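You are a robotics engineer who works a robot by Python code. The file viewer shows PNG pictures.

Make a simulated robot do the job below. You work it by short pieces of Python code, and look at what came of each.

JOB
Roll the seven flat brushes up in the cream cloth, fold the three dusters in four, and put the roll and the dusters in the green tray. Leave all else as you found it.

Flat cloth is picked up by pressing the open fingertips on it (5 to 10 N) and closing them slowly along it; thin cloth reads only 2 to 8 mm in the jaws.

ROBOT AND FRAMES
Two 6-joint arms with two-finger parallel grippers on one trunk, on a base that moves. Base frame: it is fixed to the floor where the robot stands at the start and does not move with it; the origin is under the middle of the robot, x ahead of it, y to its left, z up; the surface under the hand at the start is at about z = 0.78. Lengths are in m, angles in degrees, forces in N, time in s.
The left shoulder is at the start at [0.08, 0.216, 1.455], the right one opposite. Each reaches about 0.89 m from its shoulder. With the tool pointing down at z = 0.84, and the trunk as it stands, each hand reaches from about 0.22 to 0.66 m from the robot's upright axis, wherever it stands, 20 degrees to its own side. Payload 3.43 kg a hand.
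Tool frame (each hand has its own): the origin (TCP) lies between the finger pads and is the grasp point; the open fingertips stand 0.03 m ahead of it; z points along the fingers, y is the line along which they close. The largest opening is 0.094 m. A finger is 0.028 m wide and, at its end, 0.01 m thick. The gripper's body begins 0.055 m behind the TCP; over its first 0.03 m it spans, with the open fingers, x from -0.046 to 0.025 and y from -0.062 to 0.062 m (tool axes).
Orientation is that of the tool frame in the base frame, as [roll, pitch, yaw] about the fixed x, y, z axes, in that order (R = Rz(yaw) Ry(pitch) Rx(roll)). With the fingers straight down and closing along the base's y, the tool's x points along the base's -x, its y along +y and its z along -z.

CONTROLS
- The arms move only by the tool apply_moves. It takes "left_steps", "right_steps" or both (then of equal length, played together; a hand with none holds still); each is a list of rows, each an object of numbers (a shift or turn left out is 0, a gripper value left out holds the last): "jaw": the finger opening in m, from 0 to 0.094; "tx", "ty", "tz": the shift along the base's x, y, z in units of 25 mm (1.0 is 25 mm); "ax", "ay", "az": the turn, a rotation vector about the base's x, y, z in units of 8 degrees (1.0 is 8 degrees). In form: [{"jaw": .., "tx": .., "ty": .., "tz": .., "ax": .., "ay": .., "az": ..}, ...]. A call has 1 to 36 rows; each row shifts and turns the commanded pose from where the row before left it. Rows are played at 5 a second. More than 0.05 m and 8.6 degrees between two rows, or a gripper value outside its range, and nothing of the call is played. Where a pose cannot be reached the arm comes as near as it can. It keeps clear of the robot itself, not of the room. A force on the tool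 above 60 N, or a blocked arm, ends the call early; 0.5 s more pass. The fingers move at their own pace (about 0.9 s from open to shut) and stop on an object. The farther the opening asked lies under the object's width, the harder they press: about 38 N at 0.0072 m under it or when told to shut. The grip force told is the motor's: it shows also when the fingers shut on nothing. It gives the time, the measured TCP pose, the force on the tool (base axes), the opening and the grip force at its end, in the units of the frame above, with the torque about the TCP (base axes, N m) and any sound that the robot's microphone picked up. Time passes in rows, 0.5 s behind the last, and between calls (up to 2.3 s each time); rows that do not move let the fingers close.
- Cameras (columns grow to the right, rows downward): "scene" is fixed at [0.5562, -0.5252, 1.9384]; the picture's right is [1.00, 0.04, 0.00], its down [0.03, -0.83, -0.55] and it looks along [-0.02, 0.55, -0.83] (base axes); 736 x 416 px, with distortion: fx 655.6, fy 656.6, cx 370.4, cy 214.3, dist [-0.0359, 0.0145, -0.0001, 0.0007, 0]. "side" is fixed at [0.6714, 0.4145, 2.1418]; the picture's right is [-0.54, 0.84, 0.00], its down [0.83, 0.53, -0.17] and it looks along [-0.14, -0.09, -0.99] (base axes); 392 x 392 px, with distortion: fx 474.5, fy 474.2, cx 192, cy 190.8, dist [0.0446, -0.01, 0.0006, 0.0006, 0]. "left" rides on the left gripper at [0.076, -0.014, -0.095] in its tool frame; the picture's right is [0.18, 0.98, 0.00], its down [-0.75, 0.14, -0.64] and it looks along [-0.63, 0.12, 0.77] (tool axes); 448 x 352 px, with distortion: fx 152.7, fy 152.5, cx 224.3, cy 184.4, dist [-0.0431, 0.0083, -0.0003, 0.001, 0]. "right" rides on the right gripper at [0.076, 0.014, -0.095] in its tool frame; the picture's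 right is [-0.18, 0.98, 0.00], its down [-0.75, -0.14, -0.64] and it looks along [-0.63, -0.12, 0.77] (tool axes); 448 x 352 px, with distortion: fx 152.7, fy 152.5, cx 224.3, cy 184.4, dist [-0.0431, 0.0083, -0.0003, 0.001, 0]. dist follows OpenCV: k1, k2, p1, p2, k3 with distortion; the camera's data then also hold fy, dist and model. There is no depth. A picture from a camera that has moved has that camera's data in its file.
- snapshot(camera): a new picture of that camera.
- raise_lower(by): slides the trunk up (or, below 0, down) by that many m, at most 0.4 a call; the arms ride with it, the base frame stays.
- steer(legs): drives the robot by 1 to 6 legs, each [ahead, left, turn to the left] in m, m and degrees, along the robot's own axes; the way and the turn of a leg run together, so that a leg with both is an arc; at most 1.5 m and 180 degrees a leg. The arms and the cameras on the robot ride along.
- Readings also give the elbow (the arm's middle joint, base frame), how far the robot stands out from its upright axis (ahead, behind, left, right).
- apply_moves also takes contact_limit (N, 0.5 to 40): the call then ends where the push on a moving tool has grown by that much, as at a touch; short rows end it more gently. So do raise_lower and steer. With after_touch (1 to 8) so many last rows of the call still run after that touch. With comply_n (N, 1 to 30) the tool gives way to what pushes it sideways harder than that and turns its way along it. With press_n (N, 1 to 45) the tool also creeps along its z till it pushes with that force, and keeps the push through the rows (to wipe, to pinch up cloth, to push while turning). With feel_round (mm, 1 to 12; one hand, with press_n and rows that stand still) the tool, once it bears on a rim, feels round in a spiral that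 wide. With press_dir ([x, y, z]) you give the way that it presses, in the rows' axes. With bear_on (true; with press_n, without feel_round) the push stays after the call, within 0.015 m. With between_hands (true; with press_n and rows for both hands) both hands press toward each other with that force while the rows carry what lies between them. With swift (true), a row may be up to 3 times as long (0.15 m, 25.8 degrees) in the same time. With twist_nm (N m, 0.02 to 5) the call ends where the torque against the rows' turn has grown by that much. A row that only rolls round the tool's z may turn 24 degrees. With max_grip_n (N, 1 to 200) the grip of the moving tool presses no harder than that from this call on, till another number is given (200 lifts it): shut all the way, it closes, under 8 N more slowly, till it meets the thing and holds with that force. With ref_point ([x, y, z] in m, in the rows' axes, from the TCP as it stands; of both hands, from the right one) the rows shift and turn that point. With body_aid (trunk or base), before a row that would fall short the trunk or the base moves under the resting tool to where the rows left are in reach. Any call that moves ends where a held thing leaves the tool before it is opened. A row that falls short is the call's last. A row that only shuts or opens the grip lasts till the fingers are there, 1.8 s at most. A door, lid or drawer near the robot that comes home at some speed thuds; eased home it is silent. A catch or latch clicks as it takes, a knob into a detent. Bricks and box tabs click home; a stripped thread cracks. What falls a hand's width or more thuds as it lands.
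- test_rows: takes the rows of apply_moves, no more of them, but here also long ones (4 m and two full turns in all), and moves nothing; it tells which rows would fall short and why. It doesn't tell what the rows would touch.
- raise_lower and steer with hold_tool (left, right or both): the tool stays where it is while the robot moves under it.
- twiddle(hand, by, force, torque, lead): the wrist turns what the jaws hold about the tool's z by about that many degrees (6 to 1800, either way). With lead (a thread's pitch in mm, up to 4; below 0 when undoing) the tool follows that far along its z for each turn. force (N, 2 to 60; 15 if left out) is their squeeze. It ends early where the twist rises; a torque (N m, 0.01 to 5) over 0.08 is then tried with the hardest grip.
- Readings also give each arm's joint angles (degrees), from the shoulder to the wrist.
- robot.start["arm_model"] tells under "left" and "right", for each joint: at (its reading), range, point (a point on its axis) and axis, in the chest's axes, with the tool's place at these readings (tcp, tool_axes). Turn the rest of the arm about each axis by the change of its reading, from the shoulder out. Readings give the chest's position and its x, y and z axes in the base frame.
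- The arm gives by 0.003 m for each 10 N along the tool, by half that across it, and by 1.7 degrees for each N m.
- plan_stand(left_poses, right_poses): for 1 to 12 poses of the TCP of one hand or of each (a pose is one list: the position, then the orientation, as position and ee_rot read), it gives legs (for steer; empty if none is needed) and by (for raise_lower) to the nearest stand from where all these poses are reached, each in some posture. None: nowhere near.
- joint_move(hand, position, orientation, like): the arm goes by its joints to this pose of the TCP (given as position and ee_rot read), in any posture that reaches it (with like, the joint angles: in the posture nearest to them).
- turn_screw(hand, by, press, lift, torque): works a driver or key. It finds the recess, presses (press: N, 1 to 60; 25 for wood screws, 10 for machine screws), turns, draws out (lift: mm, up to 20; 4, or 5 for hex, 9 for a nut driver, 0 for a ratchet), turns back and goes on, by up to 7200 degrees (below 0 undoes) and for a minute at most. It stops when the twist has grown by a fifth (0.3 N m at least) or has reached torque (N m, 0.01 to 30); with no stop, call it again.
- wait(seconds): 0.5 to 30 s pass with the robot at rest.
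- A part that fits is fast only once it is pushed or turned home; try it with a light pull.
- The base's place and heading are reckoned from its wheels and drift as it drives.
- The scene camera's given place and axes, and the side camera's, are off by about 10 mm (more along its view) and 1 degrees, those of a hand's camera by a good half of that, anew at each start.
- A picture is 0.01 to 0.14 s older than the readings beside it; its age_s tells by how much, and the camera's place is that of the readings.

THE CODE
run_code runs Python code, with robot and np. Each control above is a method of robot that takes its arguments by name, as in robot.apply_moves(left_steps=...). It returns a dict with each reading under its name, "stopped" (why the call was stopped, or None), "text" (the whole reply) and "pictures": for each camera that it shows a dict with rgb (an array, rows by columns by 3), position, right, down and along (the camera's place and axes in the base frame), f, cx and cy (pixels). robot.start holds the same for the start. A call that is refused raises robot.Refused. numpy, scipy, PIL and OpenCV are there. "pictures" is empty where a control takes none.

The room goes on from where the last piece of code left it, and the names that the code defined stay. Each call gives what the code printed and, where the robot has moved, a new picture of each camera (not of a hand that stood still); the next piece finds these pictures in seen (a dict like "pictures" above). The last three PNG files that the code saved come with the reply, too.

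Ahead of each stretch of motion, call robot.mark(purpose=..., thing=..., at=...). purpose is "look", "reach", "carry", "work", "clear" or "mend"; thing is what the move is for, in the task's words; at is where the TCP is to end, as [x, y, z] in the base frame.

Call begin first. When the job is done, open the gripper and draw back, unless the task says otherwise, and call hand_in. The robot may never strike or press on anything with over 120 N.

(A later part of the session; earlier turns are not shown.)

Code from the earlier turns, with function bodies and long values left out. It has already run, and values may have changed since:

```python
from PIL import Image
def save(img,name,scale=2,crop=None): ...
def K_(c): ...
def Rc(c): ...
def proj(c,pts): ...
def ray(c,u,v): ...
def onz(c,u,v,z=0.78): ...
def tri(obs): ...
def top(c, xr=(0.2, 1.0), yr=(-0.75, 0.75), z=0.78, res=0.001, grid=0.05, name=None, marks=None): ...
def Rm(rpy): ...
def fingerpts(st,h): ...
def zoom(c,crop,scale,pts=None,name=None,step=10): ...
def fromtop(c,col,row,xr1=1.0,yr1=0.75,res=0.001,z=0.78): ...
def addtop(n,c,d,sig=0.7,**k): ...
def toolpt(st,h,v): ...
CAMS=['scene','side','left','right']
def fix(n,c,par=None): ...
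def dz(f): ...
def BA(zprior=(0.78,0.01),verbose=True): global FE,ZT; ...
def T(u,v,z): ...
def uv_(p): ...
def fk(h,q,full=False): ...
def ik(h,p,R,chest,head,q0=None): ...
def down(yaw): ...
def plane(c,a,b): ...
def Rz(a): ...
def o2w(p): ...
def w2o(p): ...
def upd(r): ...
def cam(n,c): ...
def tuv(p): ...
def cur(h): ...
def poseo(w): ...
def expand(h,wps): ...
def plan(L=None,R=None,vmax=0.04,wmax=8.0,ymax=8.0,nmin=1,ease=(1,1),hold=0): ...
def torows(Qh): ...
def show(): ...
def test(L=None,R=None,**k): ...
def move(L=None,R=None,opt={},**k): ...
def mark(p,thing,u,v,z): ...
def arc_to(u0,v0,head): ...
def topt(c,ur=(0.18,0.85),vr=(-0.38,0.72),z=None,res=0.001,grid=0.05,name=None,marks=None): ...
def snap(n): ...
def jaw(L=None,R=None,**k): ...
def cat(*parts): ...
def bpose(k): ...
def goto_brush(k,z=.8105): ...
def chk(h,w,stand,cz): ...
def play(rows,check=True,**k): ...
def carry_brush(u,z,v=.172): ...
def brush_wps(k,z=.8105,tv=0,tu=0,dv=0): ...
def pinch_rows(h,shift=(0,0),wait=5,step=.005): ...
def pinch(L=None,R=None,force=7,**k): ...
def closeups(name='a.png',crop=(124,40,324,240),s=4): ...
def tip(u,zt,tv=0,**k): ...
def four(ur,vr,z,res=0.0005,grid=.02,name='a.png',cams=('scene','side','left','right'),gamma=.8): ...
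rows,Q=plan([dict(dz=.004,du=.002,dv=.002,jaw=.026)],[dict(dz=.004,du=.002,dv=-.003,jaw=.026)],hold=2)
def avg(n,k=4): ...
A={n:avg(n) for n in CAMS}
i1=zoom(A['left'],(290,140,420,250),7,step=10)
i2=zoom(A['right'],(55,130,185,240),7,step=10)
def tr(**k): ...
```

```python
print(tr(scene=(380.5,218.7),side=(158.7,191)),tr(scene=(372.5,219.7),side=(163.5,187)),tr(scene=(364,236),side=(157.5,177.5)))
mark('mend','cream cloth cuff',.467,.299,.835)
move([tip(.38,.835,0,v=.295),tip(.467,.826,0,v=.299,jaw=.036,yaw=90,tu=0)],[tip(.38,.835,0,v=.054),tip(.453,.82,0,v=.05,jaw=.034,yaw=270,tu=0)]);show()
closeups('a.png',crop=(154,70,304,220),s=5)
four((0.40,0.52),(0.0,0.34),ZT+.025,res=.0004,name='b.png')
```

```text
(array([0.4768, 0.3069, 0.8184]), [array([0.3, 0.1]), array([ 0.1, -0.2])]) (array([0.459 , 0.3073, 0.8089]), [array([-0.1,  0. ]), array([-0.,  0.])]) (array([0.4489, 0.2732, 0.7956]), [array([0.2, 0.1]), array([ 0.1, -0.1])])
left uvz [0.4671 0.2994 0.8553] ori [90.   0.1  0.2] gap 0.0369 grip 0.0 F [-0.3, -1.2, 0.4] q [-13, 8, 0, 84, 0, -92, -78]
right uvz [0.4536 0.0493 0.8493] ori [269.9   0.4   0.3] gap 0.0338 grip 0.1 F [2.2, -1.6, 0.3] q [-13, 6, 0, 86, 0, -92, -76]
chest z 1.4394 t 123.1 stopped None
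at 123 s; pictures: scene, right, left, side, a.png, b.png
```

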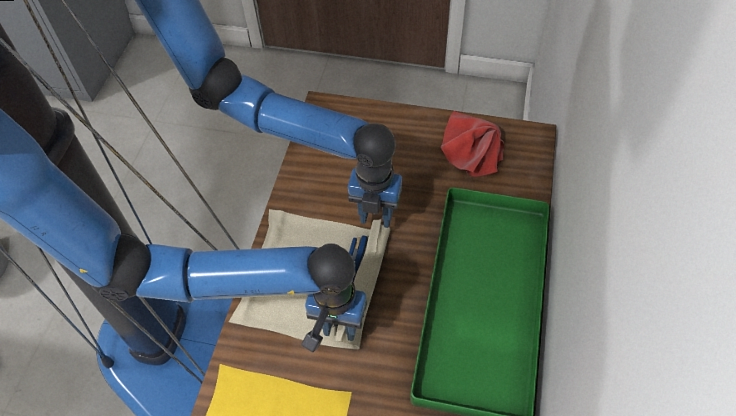

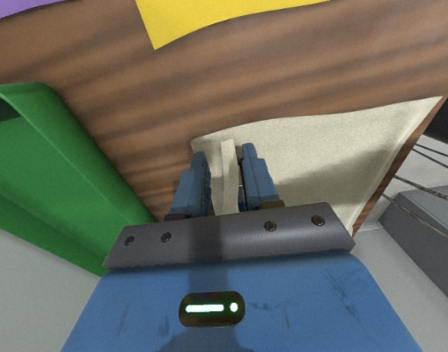

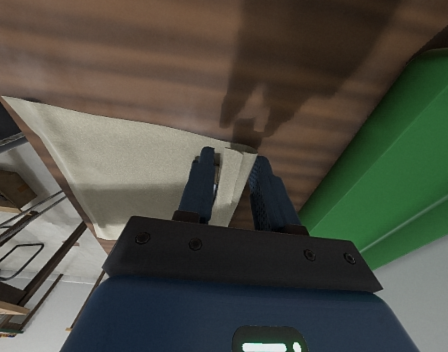

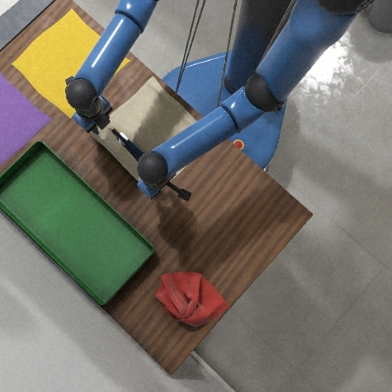

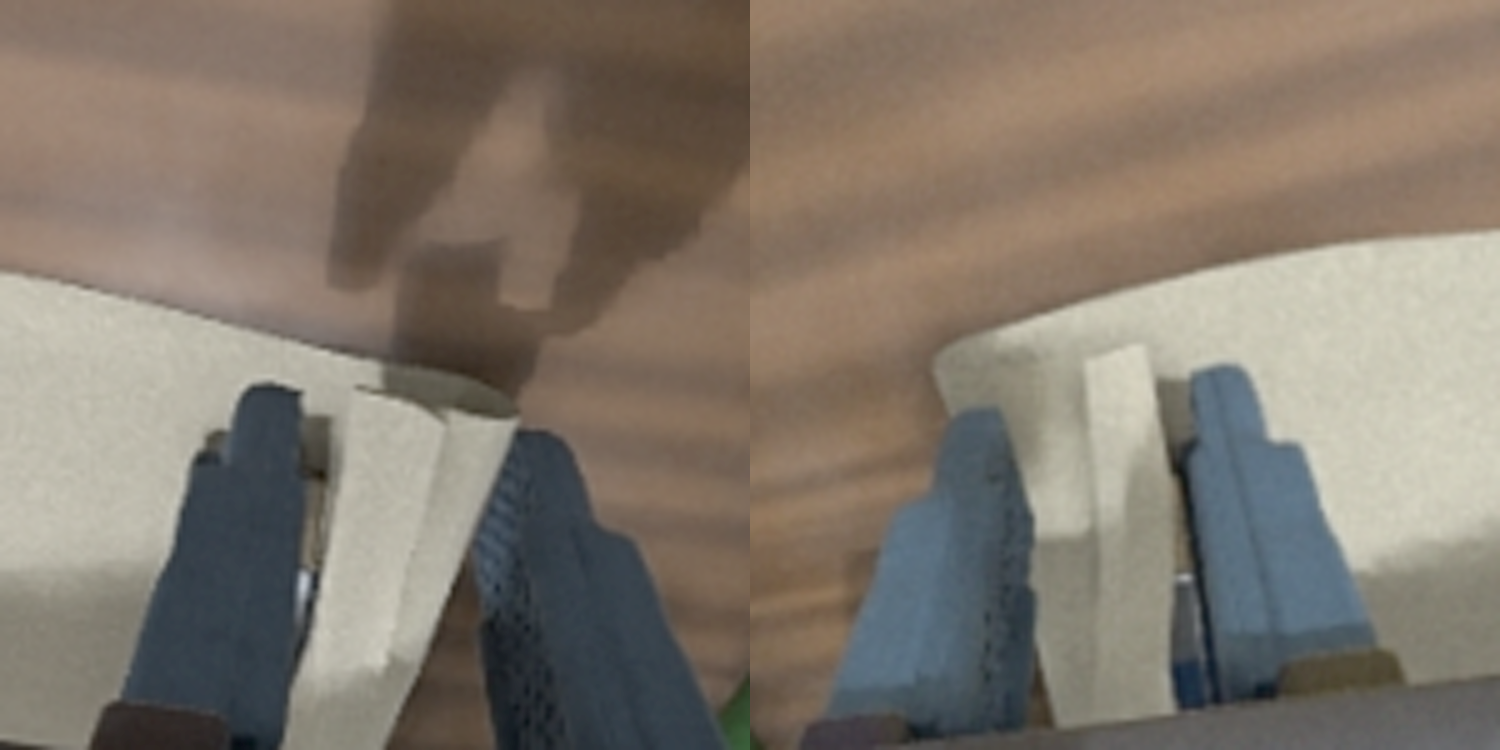

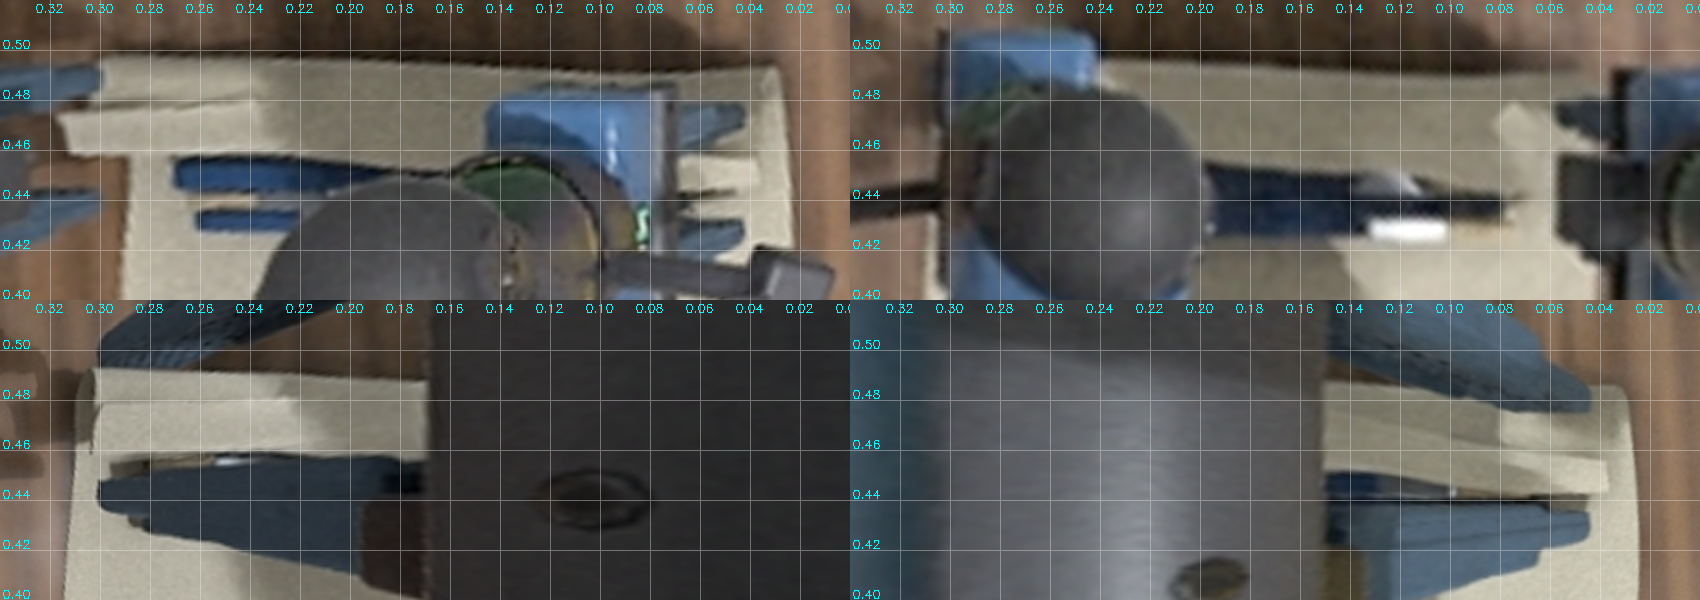

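```python
A['left']=snap('left');A['right']=snap('right')
print('L edge',tr(scene=(380.5,218.7),left=(242.5,153.7)))
print('L fold',tr(scene=(372.5,219.7),left=(224.3,146.9)))
print('L pocket',tr(scene=(389.5,227.5),left=(257.3,152.7)))
print('R edge',tr(scene=(341,340.3),side=(97.7,125),right=(220.9,141.9)))
print('R fold',tr(scene=(335,340),side=(102,124),right=(232.7,138.3)))
```

```text
L edge (array([0.4754, 0.3075, 0.8172]), [array([-0.3,  0.1]), array([ 0.7, -0.1])])
L fold (array([0.4583, 0.3071, 0.809 ]), [array([-0.4,  0. ]), array([ 0.9, -0. ])])
L pocket (array([0.4951, 0.302 , 0.7982]), [array([-0.5,  0.1]), array([ 0.9, -0.1])])
R edge (array([0.4564, 0.0392, 0.8002]), [array([-0.4,  0. ]), array([0.1, 0. ]), array([-0.9,  0.1])])
R fold (array([0.4441, 0.0421, 0.7896]), [array([-0.1, -0.1]), array([ 0.2, -0.1]), array([-0.8, -0.2])])
at 123 s; pictures: none, as the robot has not moved
```

```python
move([tip(.466,.8075),tip(.460,.807),tip(.440,.807)],[tip(.450,.7945,v=.049),tip(.446,.794),tip(.427,.794)],vmax=.007);show()
closeups('a.png',crop=(154,70,304,220),s=5)
zoom(snap('scene'),(290,180,420,370),6,name='b.png',step=10);
```

```text
left uvz [0.44   0.2986 0.8379] ori [90.   0.1  0.2] gap 0.0369 grip 0.2 F [-0.3, -1.0, -0.5] q [-14, 4, 0, 86, 0, -90, -77]
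right uvz [0.4272 0.0495 0.8245] ori [269.9   0.4   0.2] gap 0.0338 grip 0.2 F [1.0, -0.1, 0.9] q [-14, 2, 0, 85, 0, -88, -75]
chest z 1.4394 t 125.3 stopped None
at 125 s; pictures: scene, right, left, side, a.png, b.png
```

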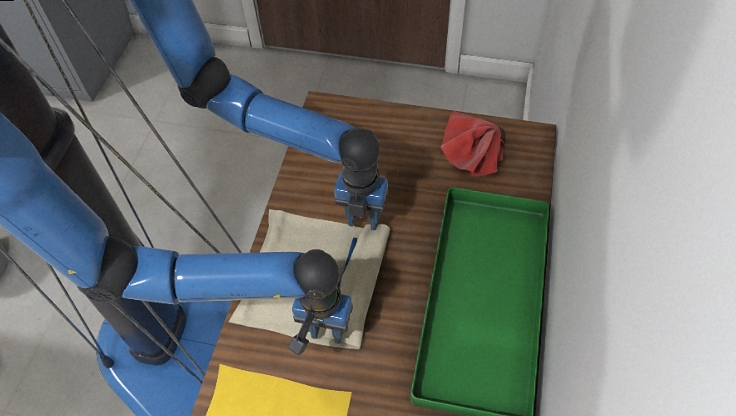

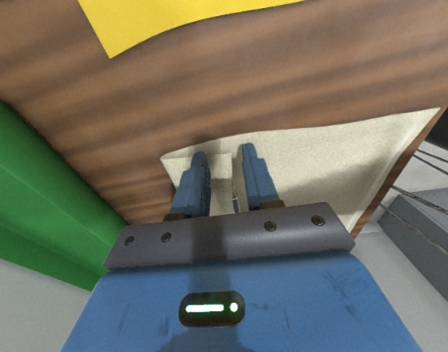

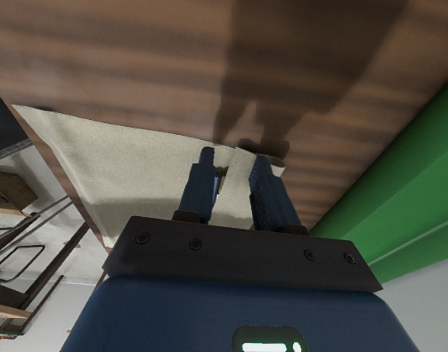

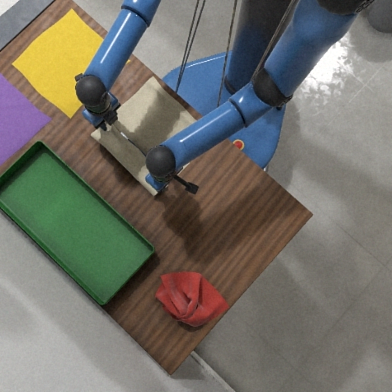

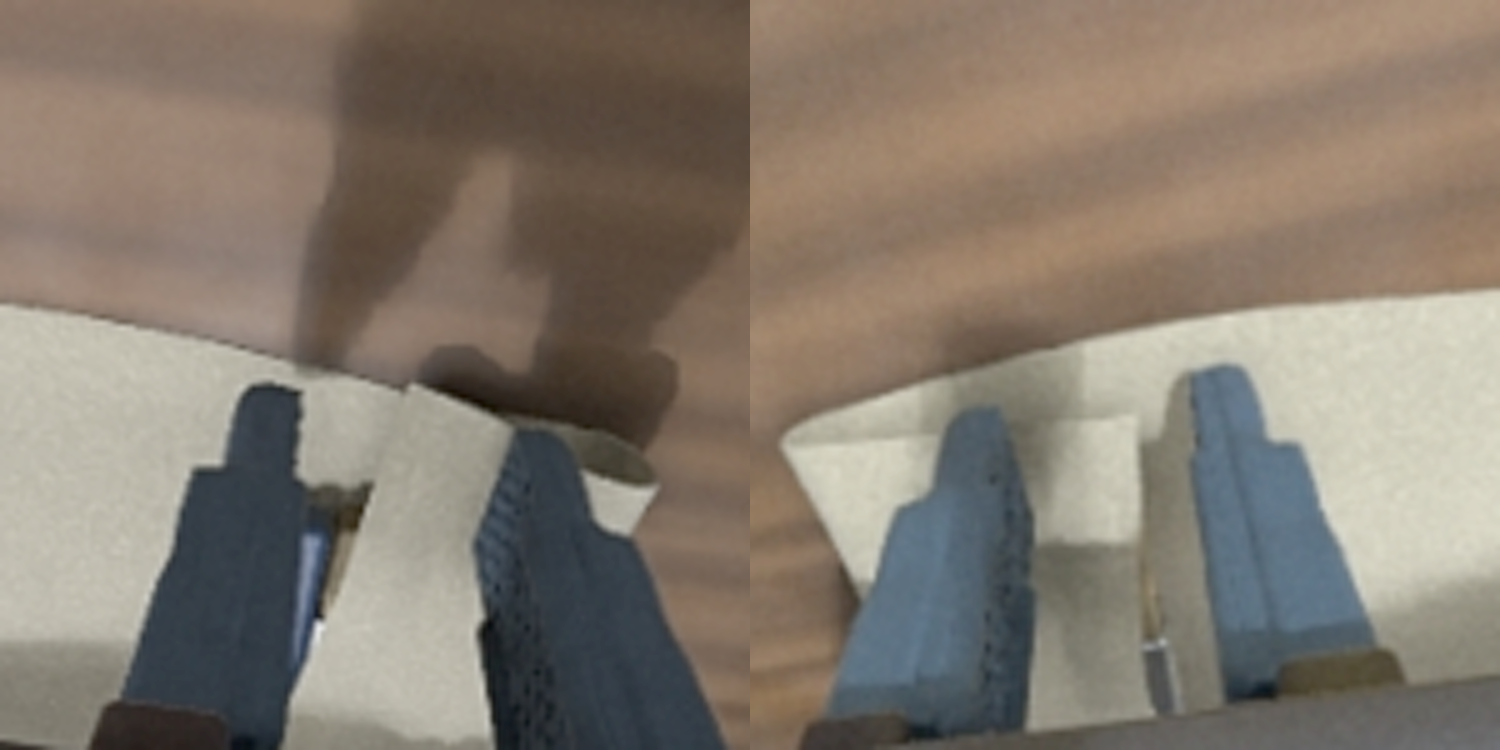

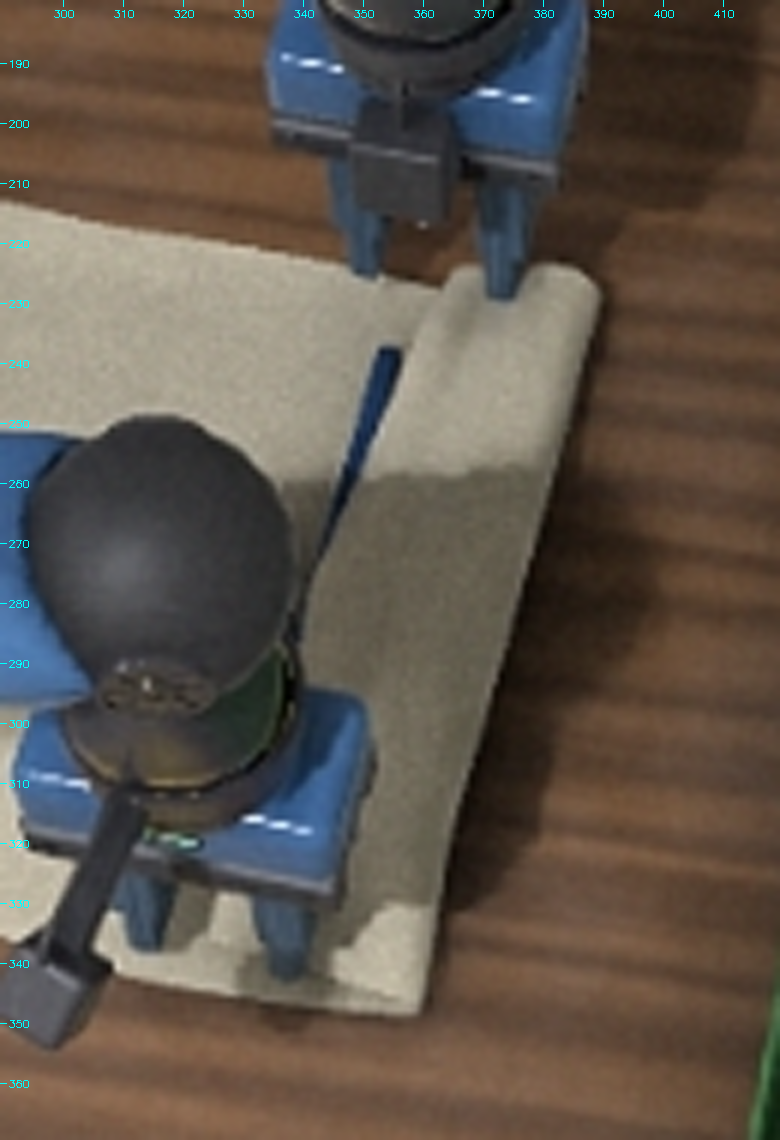

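```python
mark('reach','cream cloth near corners',.256,.291,.812)
move([tip(.41,.811),tip(.33,.822,v=.294,jaw=.032),tip(.257,.805,v=.291),tip(.2565,.788)],[tip(.40,.80),tip(.33,.818,v=.054,jaw=.031),tip(.257,.805,v=.056),tip(.2565,.788)],vmax=.03);show()
i1=topt(snap('left'),ur=(0.2,0.34),vr=(0.22,0.36),res=0.0002,z=ZT+.004,grid=.01)
i2=topt(snap('right'),ur=(0.2,0.34),vr=(-0.02,0.12),res=0.0002,z=ZT+.004,grid=.01)
Image.fromarray(np.hstack([i1[:700,:700],i2[:700,:700]])).save('a.png')
four((0.36,0.54),(0.0,0.34),ZT+.02,res=.00045,name='b.png',cams=('scene','side'))
```

```text
left uvz [0.2562 0.2912 0.8178] ori [90.   0.2 -0.2] gap 0.0327 grip 0.0 F [1.0, -0.6, 1.3] q [-28, -22, 0, 107, 0, -84, -63]
right uvz [0.2561 0.0558 0.8177] ori [269.8   0.5  -0.3] gap 0.0312 grip 0.0 F [0.8, -1.1, 1.8] q [-28, -22, 0, 107, 0, -84, -61]
chest z 1.4394 t 127.6 stopped None
at 128 s; pictures: scene, right, left, side, a.png, b.png
```

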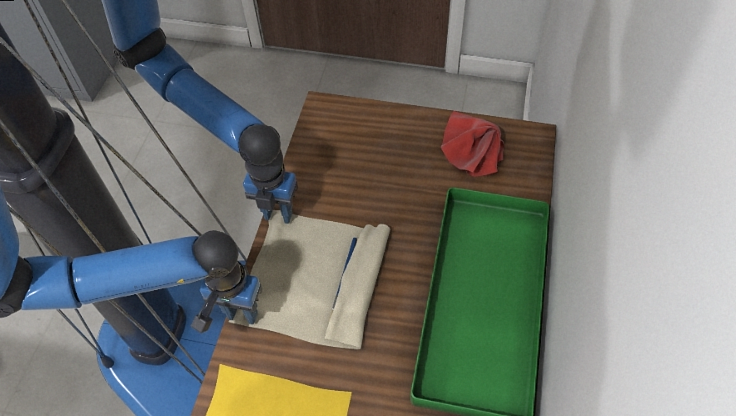

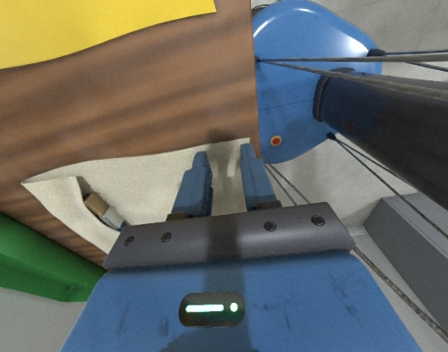

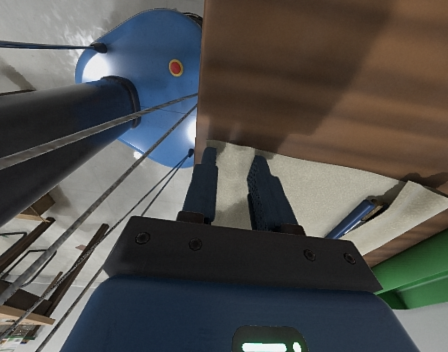

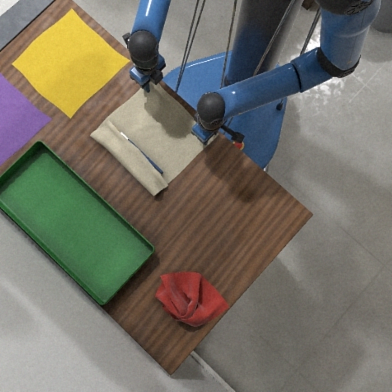

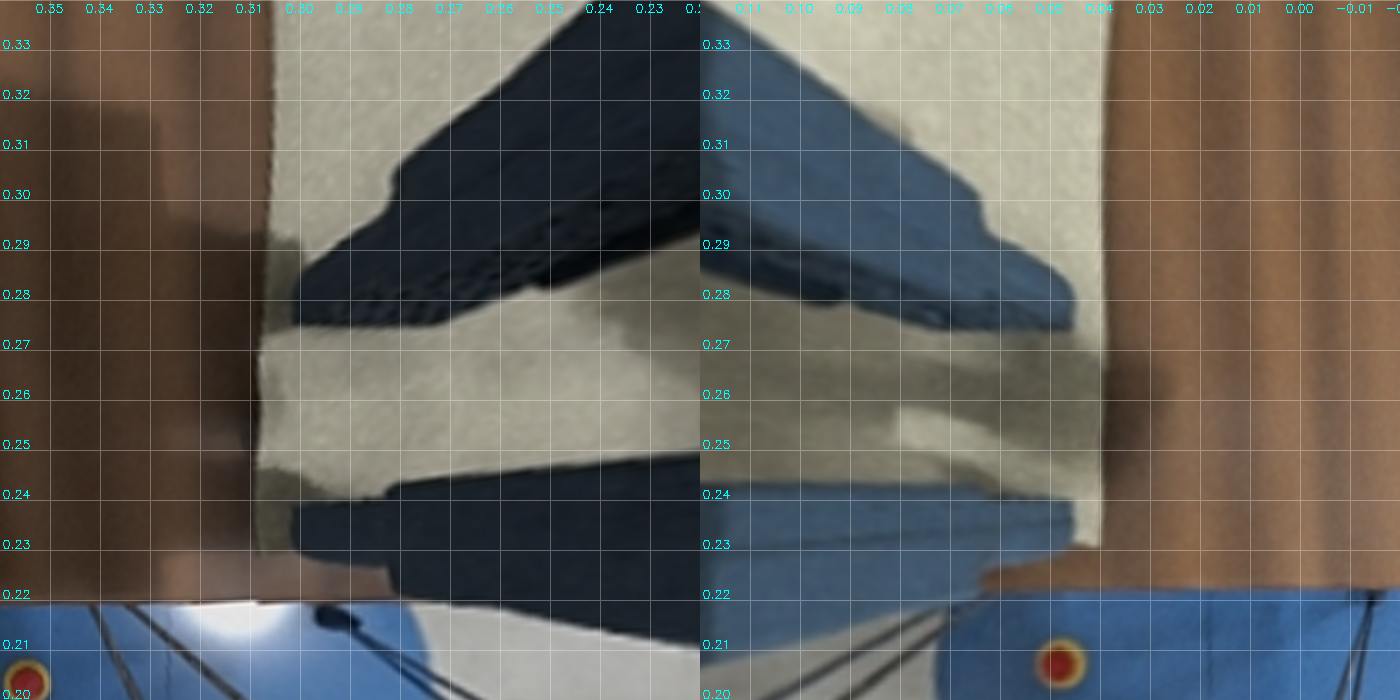

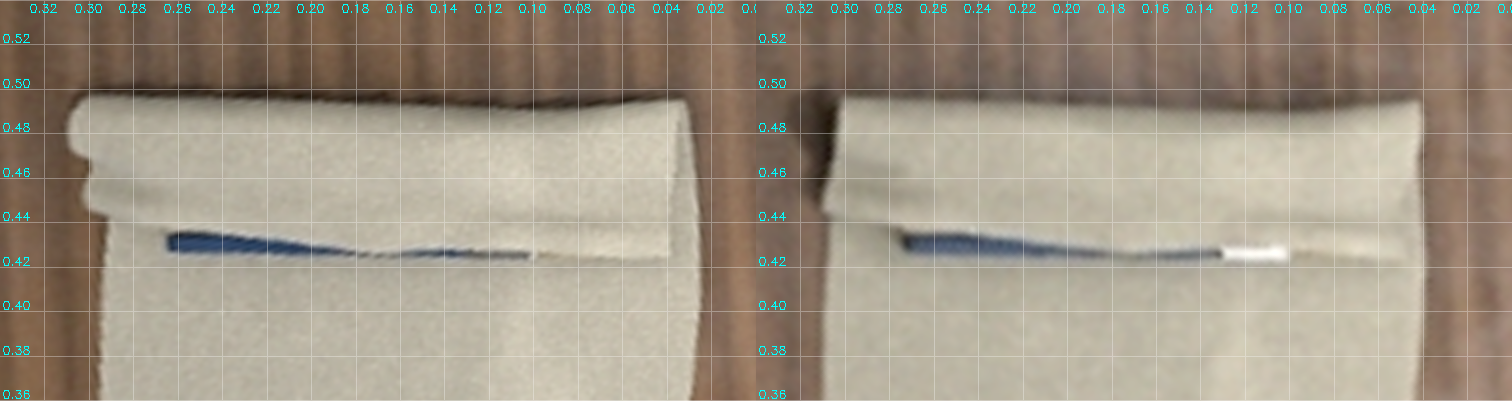

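```python
mark('work','cream cloth near corners',.256,.291,.812)
pinch((0,0),(0,0),force=8,wait=5);show();closeups()
four((0.2,0.54),(0.0,0.34),ZT+.02,res=.0005,name='b.png',cams=('scene','side'))
```

```text
left uvz [0.2559 0.2908 0.8115] ori [90.   0.2 -0.4] gap 0.0061 grip 23.4 F [-1.3, -2.1, 11.2] q [-28, -22, 0, 106, 0, -83, -63]
right uvz [0.2567 0.0563 0.8117] ori [269.8   0.2  -0.4] gap 0.008 grip 9.0 F [1.2, -1.1, 5.7] q [-28, -22, 0, 105, 0, -83, -61]
chest z 1.4394 t 137.1 stopped None
at 137 s; pictures: scene, right, left, side, a.png, b.png
```

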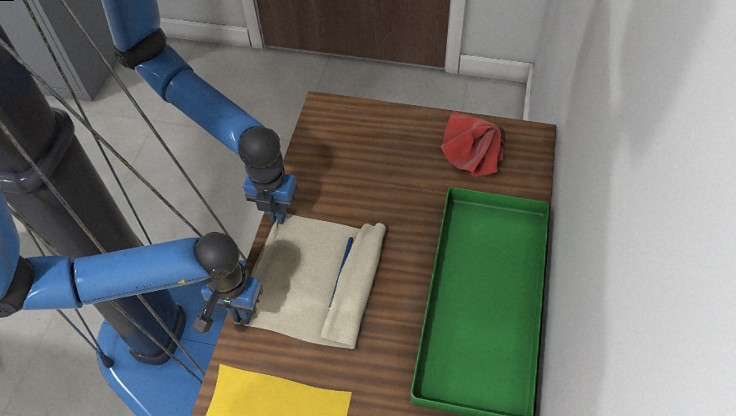

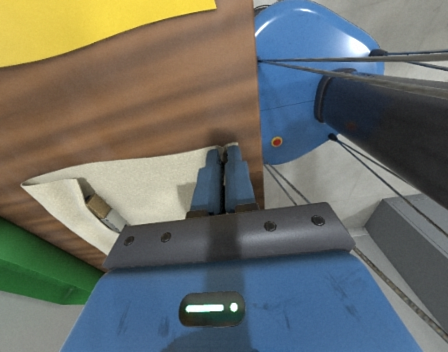

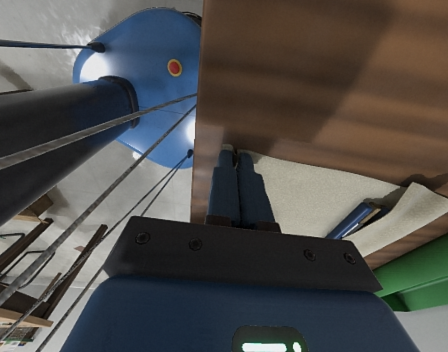

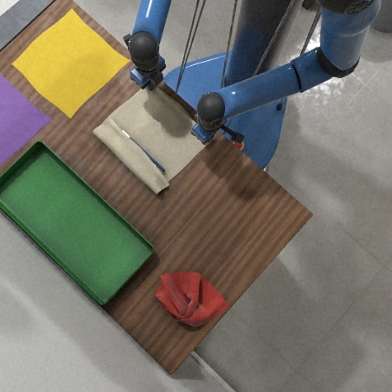

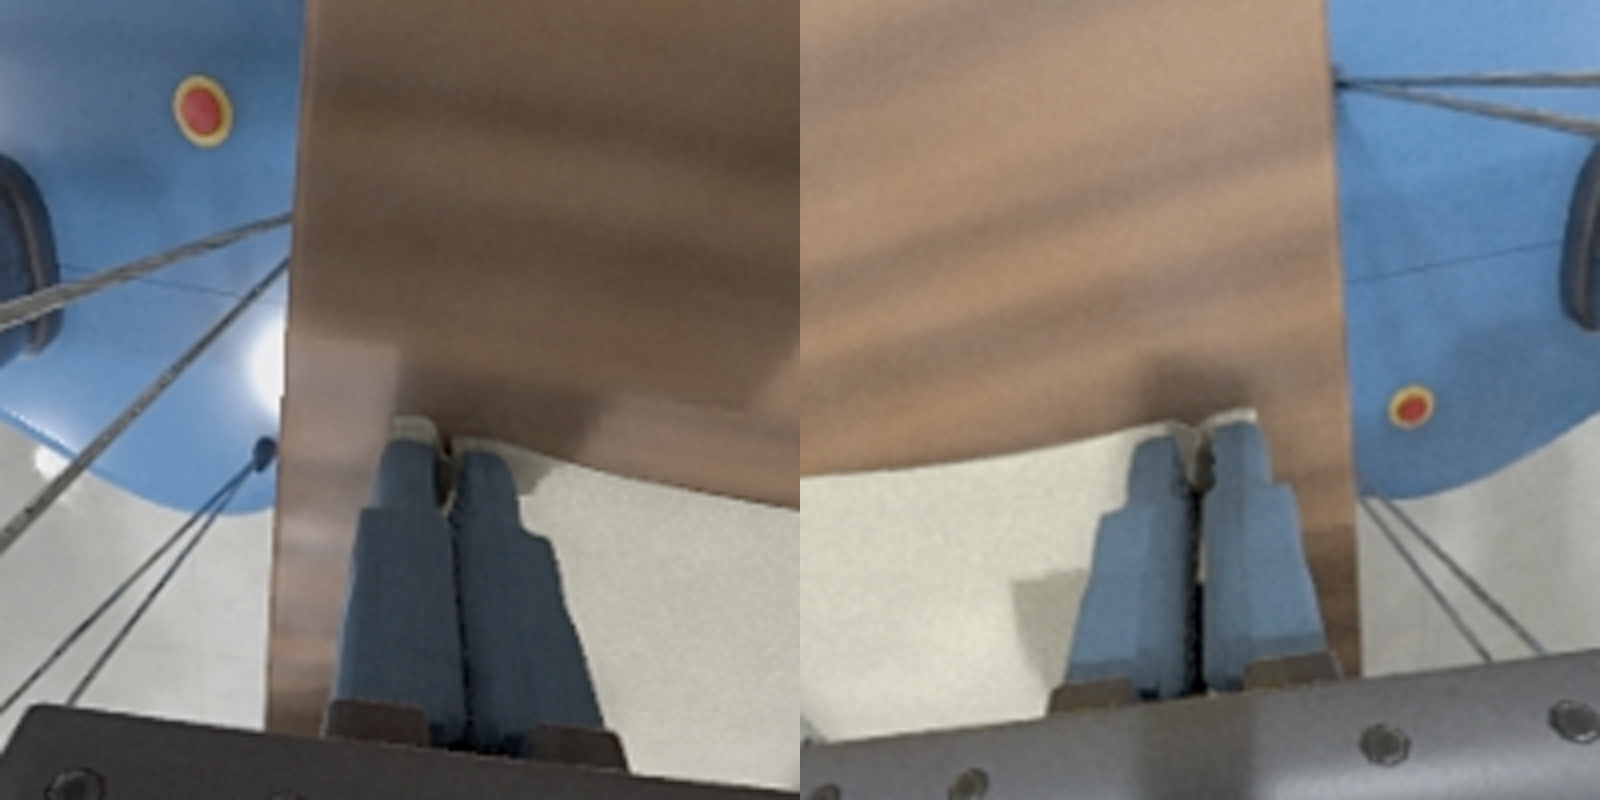

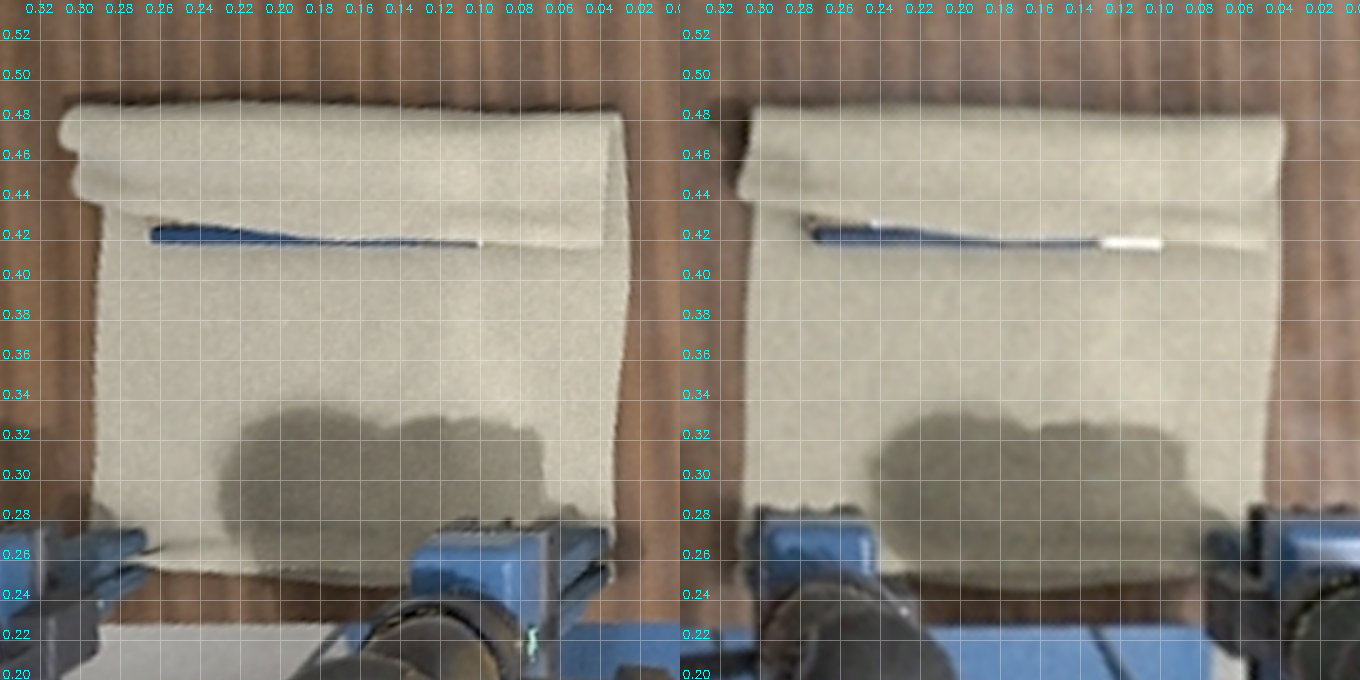

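```python
mark('work','cream cloth rolled over the bundle',.43,.291,.985)
W=[tip(.259,.80,0),tip(.277,.852,-3),tip(.322,.907,-6),tip(.378,.939,-9),tip(.43,.952,-10)]
move(W,W,vmax=.025);show()
four((0.36,0.56),(0.0,0.34),ZT+.02,res=.00045,name='a.png',cams=('scene','side'))
zoom(snap('scene'),(270,170,440,370),6,name='b.png',step=10);
```

```text
left uvz [0.4251 0.2915 0.9791] ori [89.9  0.3 -9.8] gap 0.0023 grip 38.8 F [-1.1, -1.4, 0.7] q [-17, -1, 0, 116, -3, -106, -75]
right uvz [0.4246 0.0559 0.9791] ori [270.    0.   -9.8] gap 0.0076 grip 8.8 F [-0.3, 0.4, 1.8] q [-17, -1, 0, 117, -3, -106, -73]
chest z 1.4394 t 140.0 stopped None
at 140 s; pictures: scene, right, left, side, a.png, b.png
```

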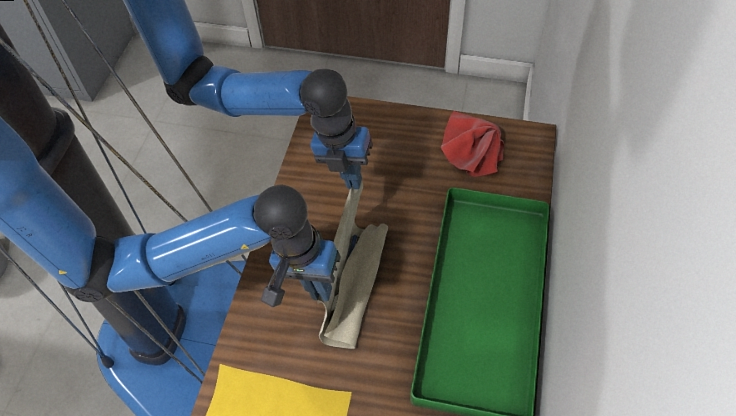

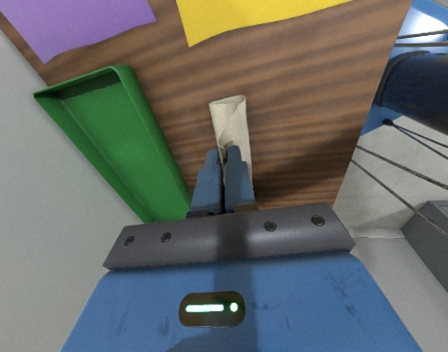

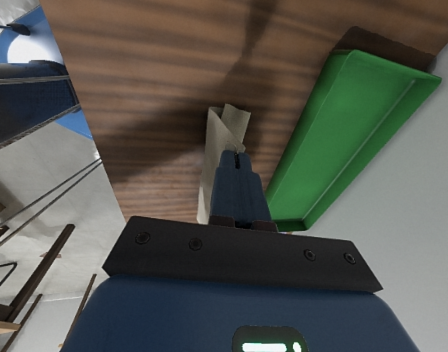

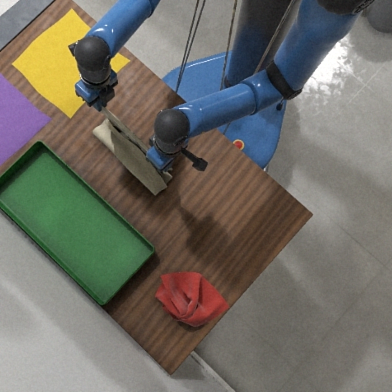

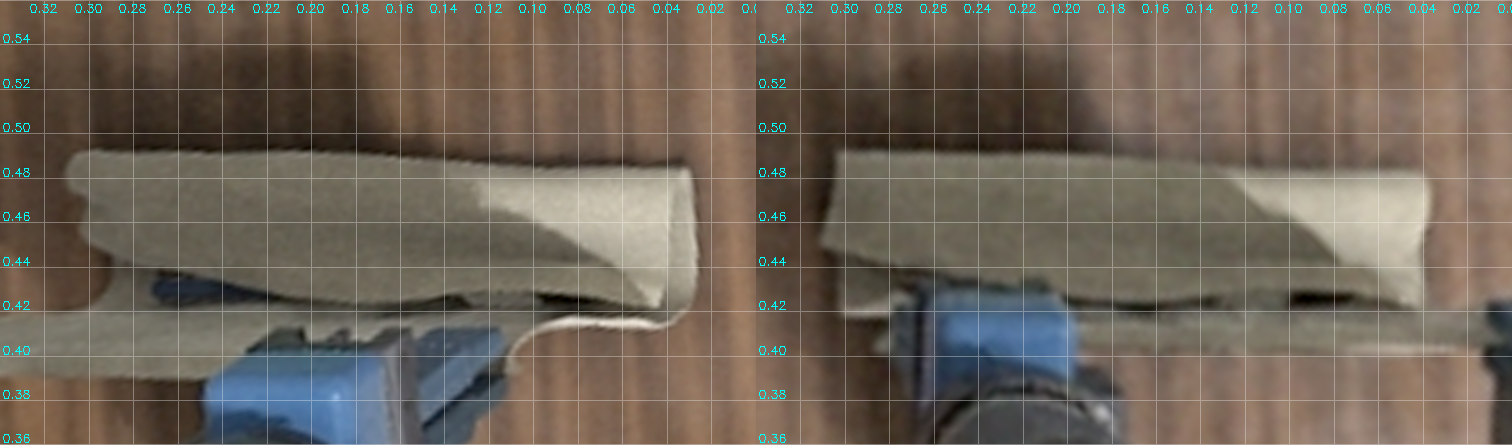

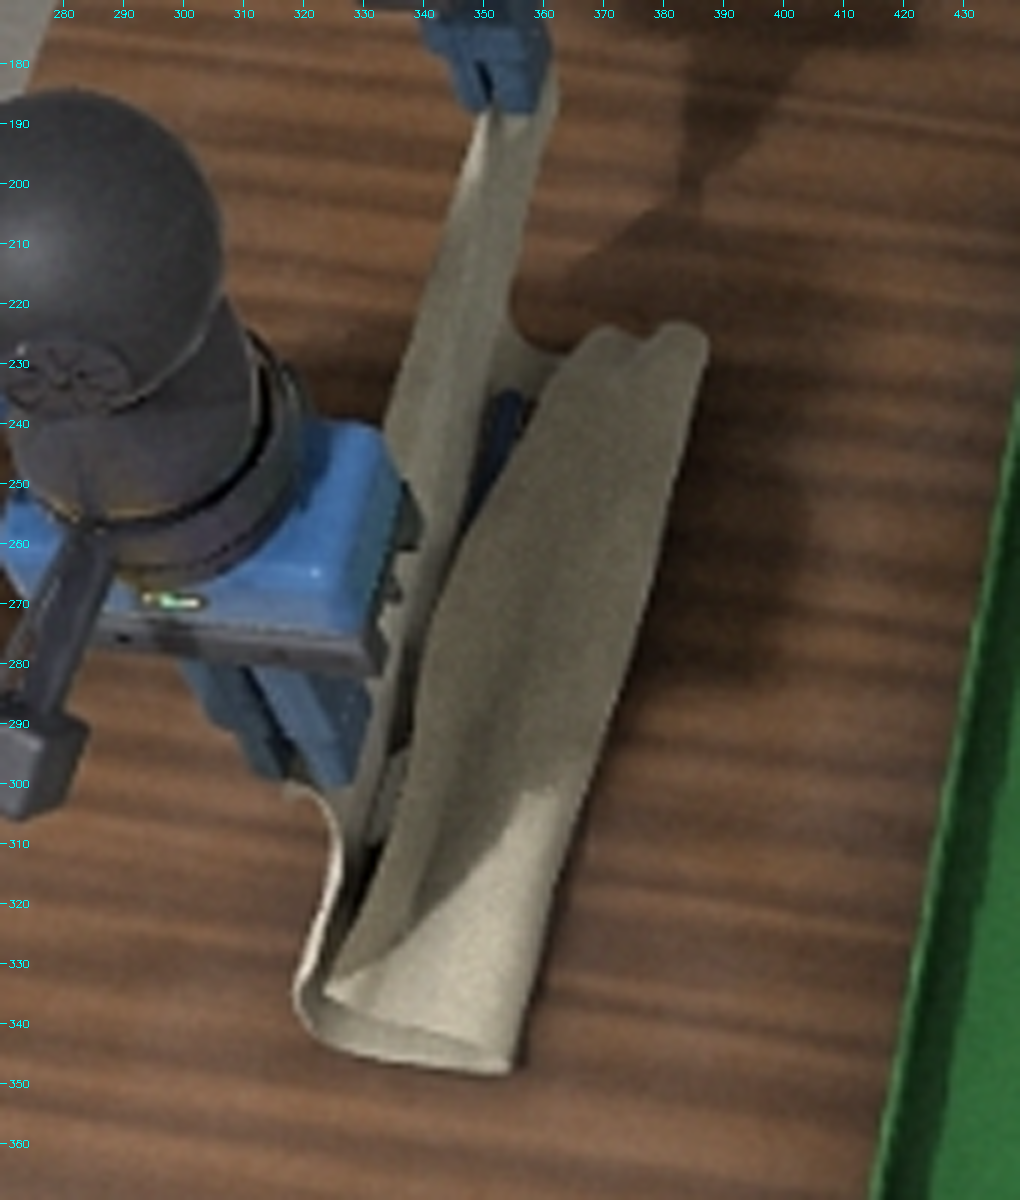

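```python
mark('work','cream cloth rolled over the bundle',.556,.291,.82)
W=[tip(.49,.938,-9),tip(.54,.897,-7),tip(.565,.842,-5),tip(.558,.790,-3)]
move(W,W,vmax=.022);show()
four((0.38,0.62),(0.0,0.34),ZT+.015,res=.00045,name='a.png')
zoom(snap('scene'),(290,170,460,380),6,name='b.png',step=10);
```

```text
left uvz [0.5567 0.2913 0.8197] ori [89.8  0.1 -3.2] gap 0.0023 grip 38.0 F [-1.0, -2.2, 0.5] q [-12, 24, 0, 55, -1, -76, -79]
right uvz [0.5568 0.056  0.8194] ori [269.6   0.3  -3.4] gap 0.0076 grip 8.7 F [0.1, -0.4, 2.3] q [-12, 24, 0, 55, 0, -75, -78]
chest z 1.4394 t 143.2 stopped None
at 143 s; pictures: scene, right, left, side, a.png, b.png
```

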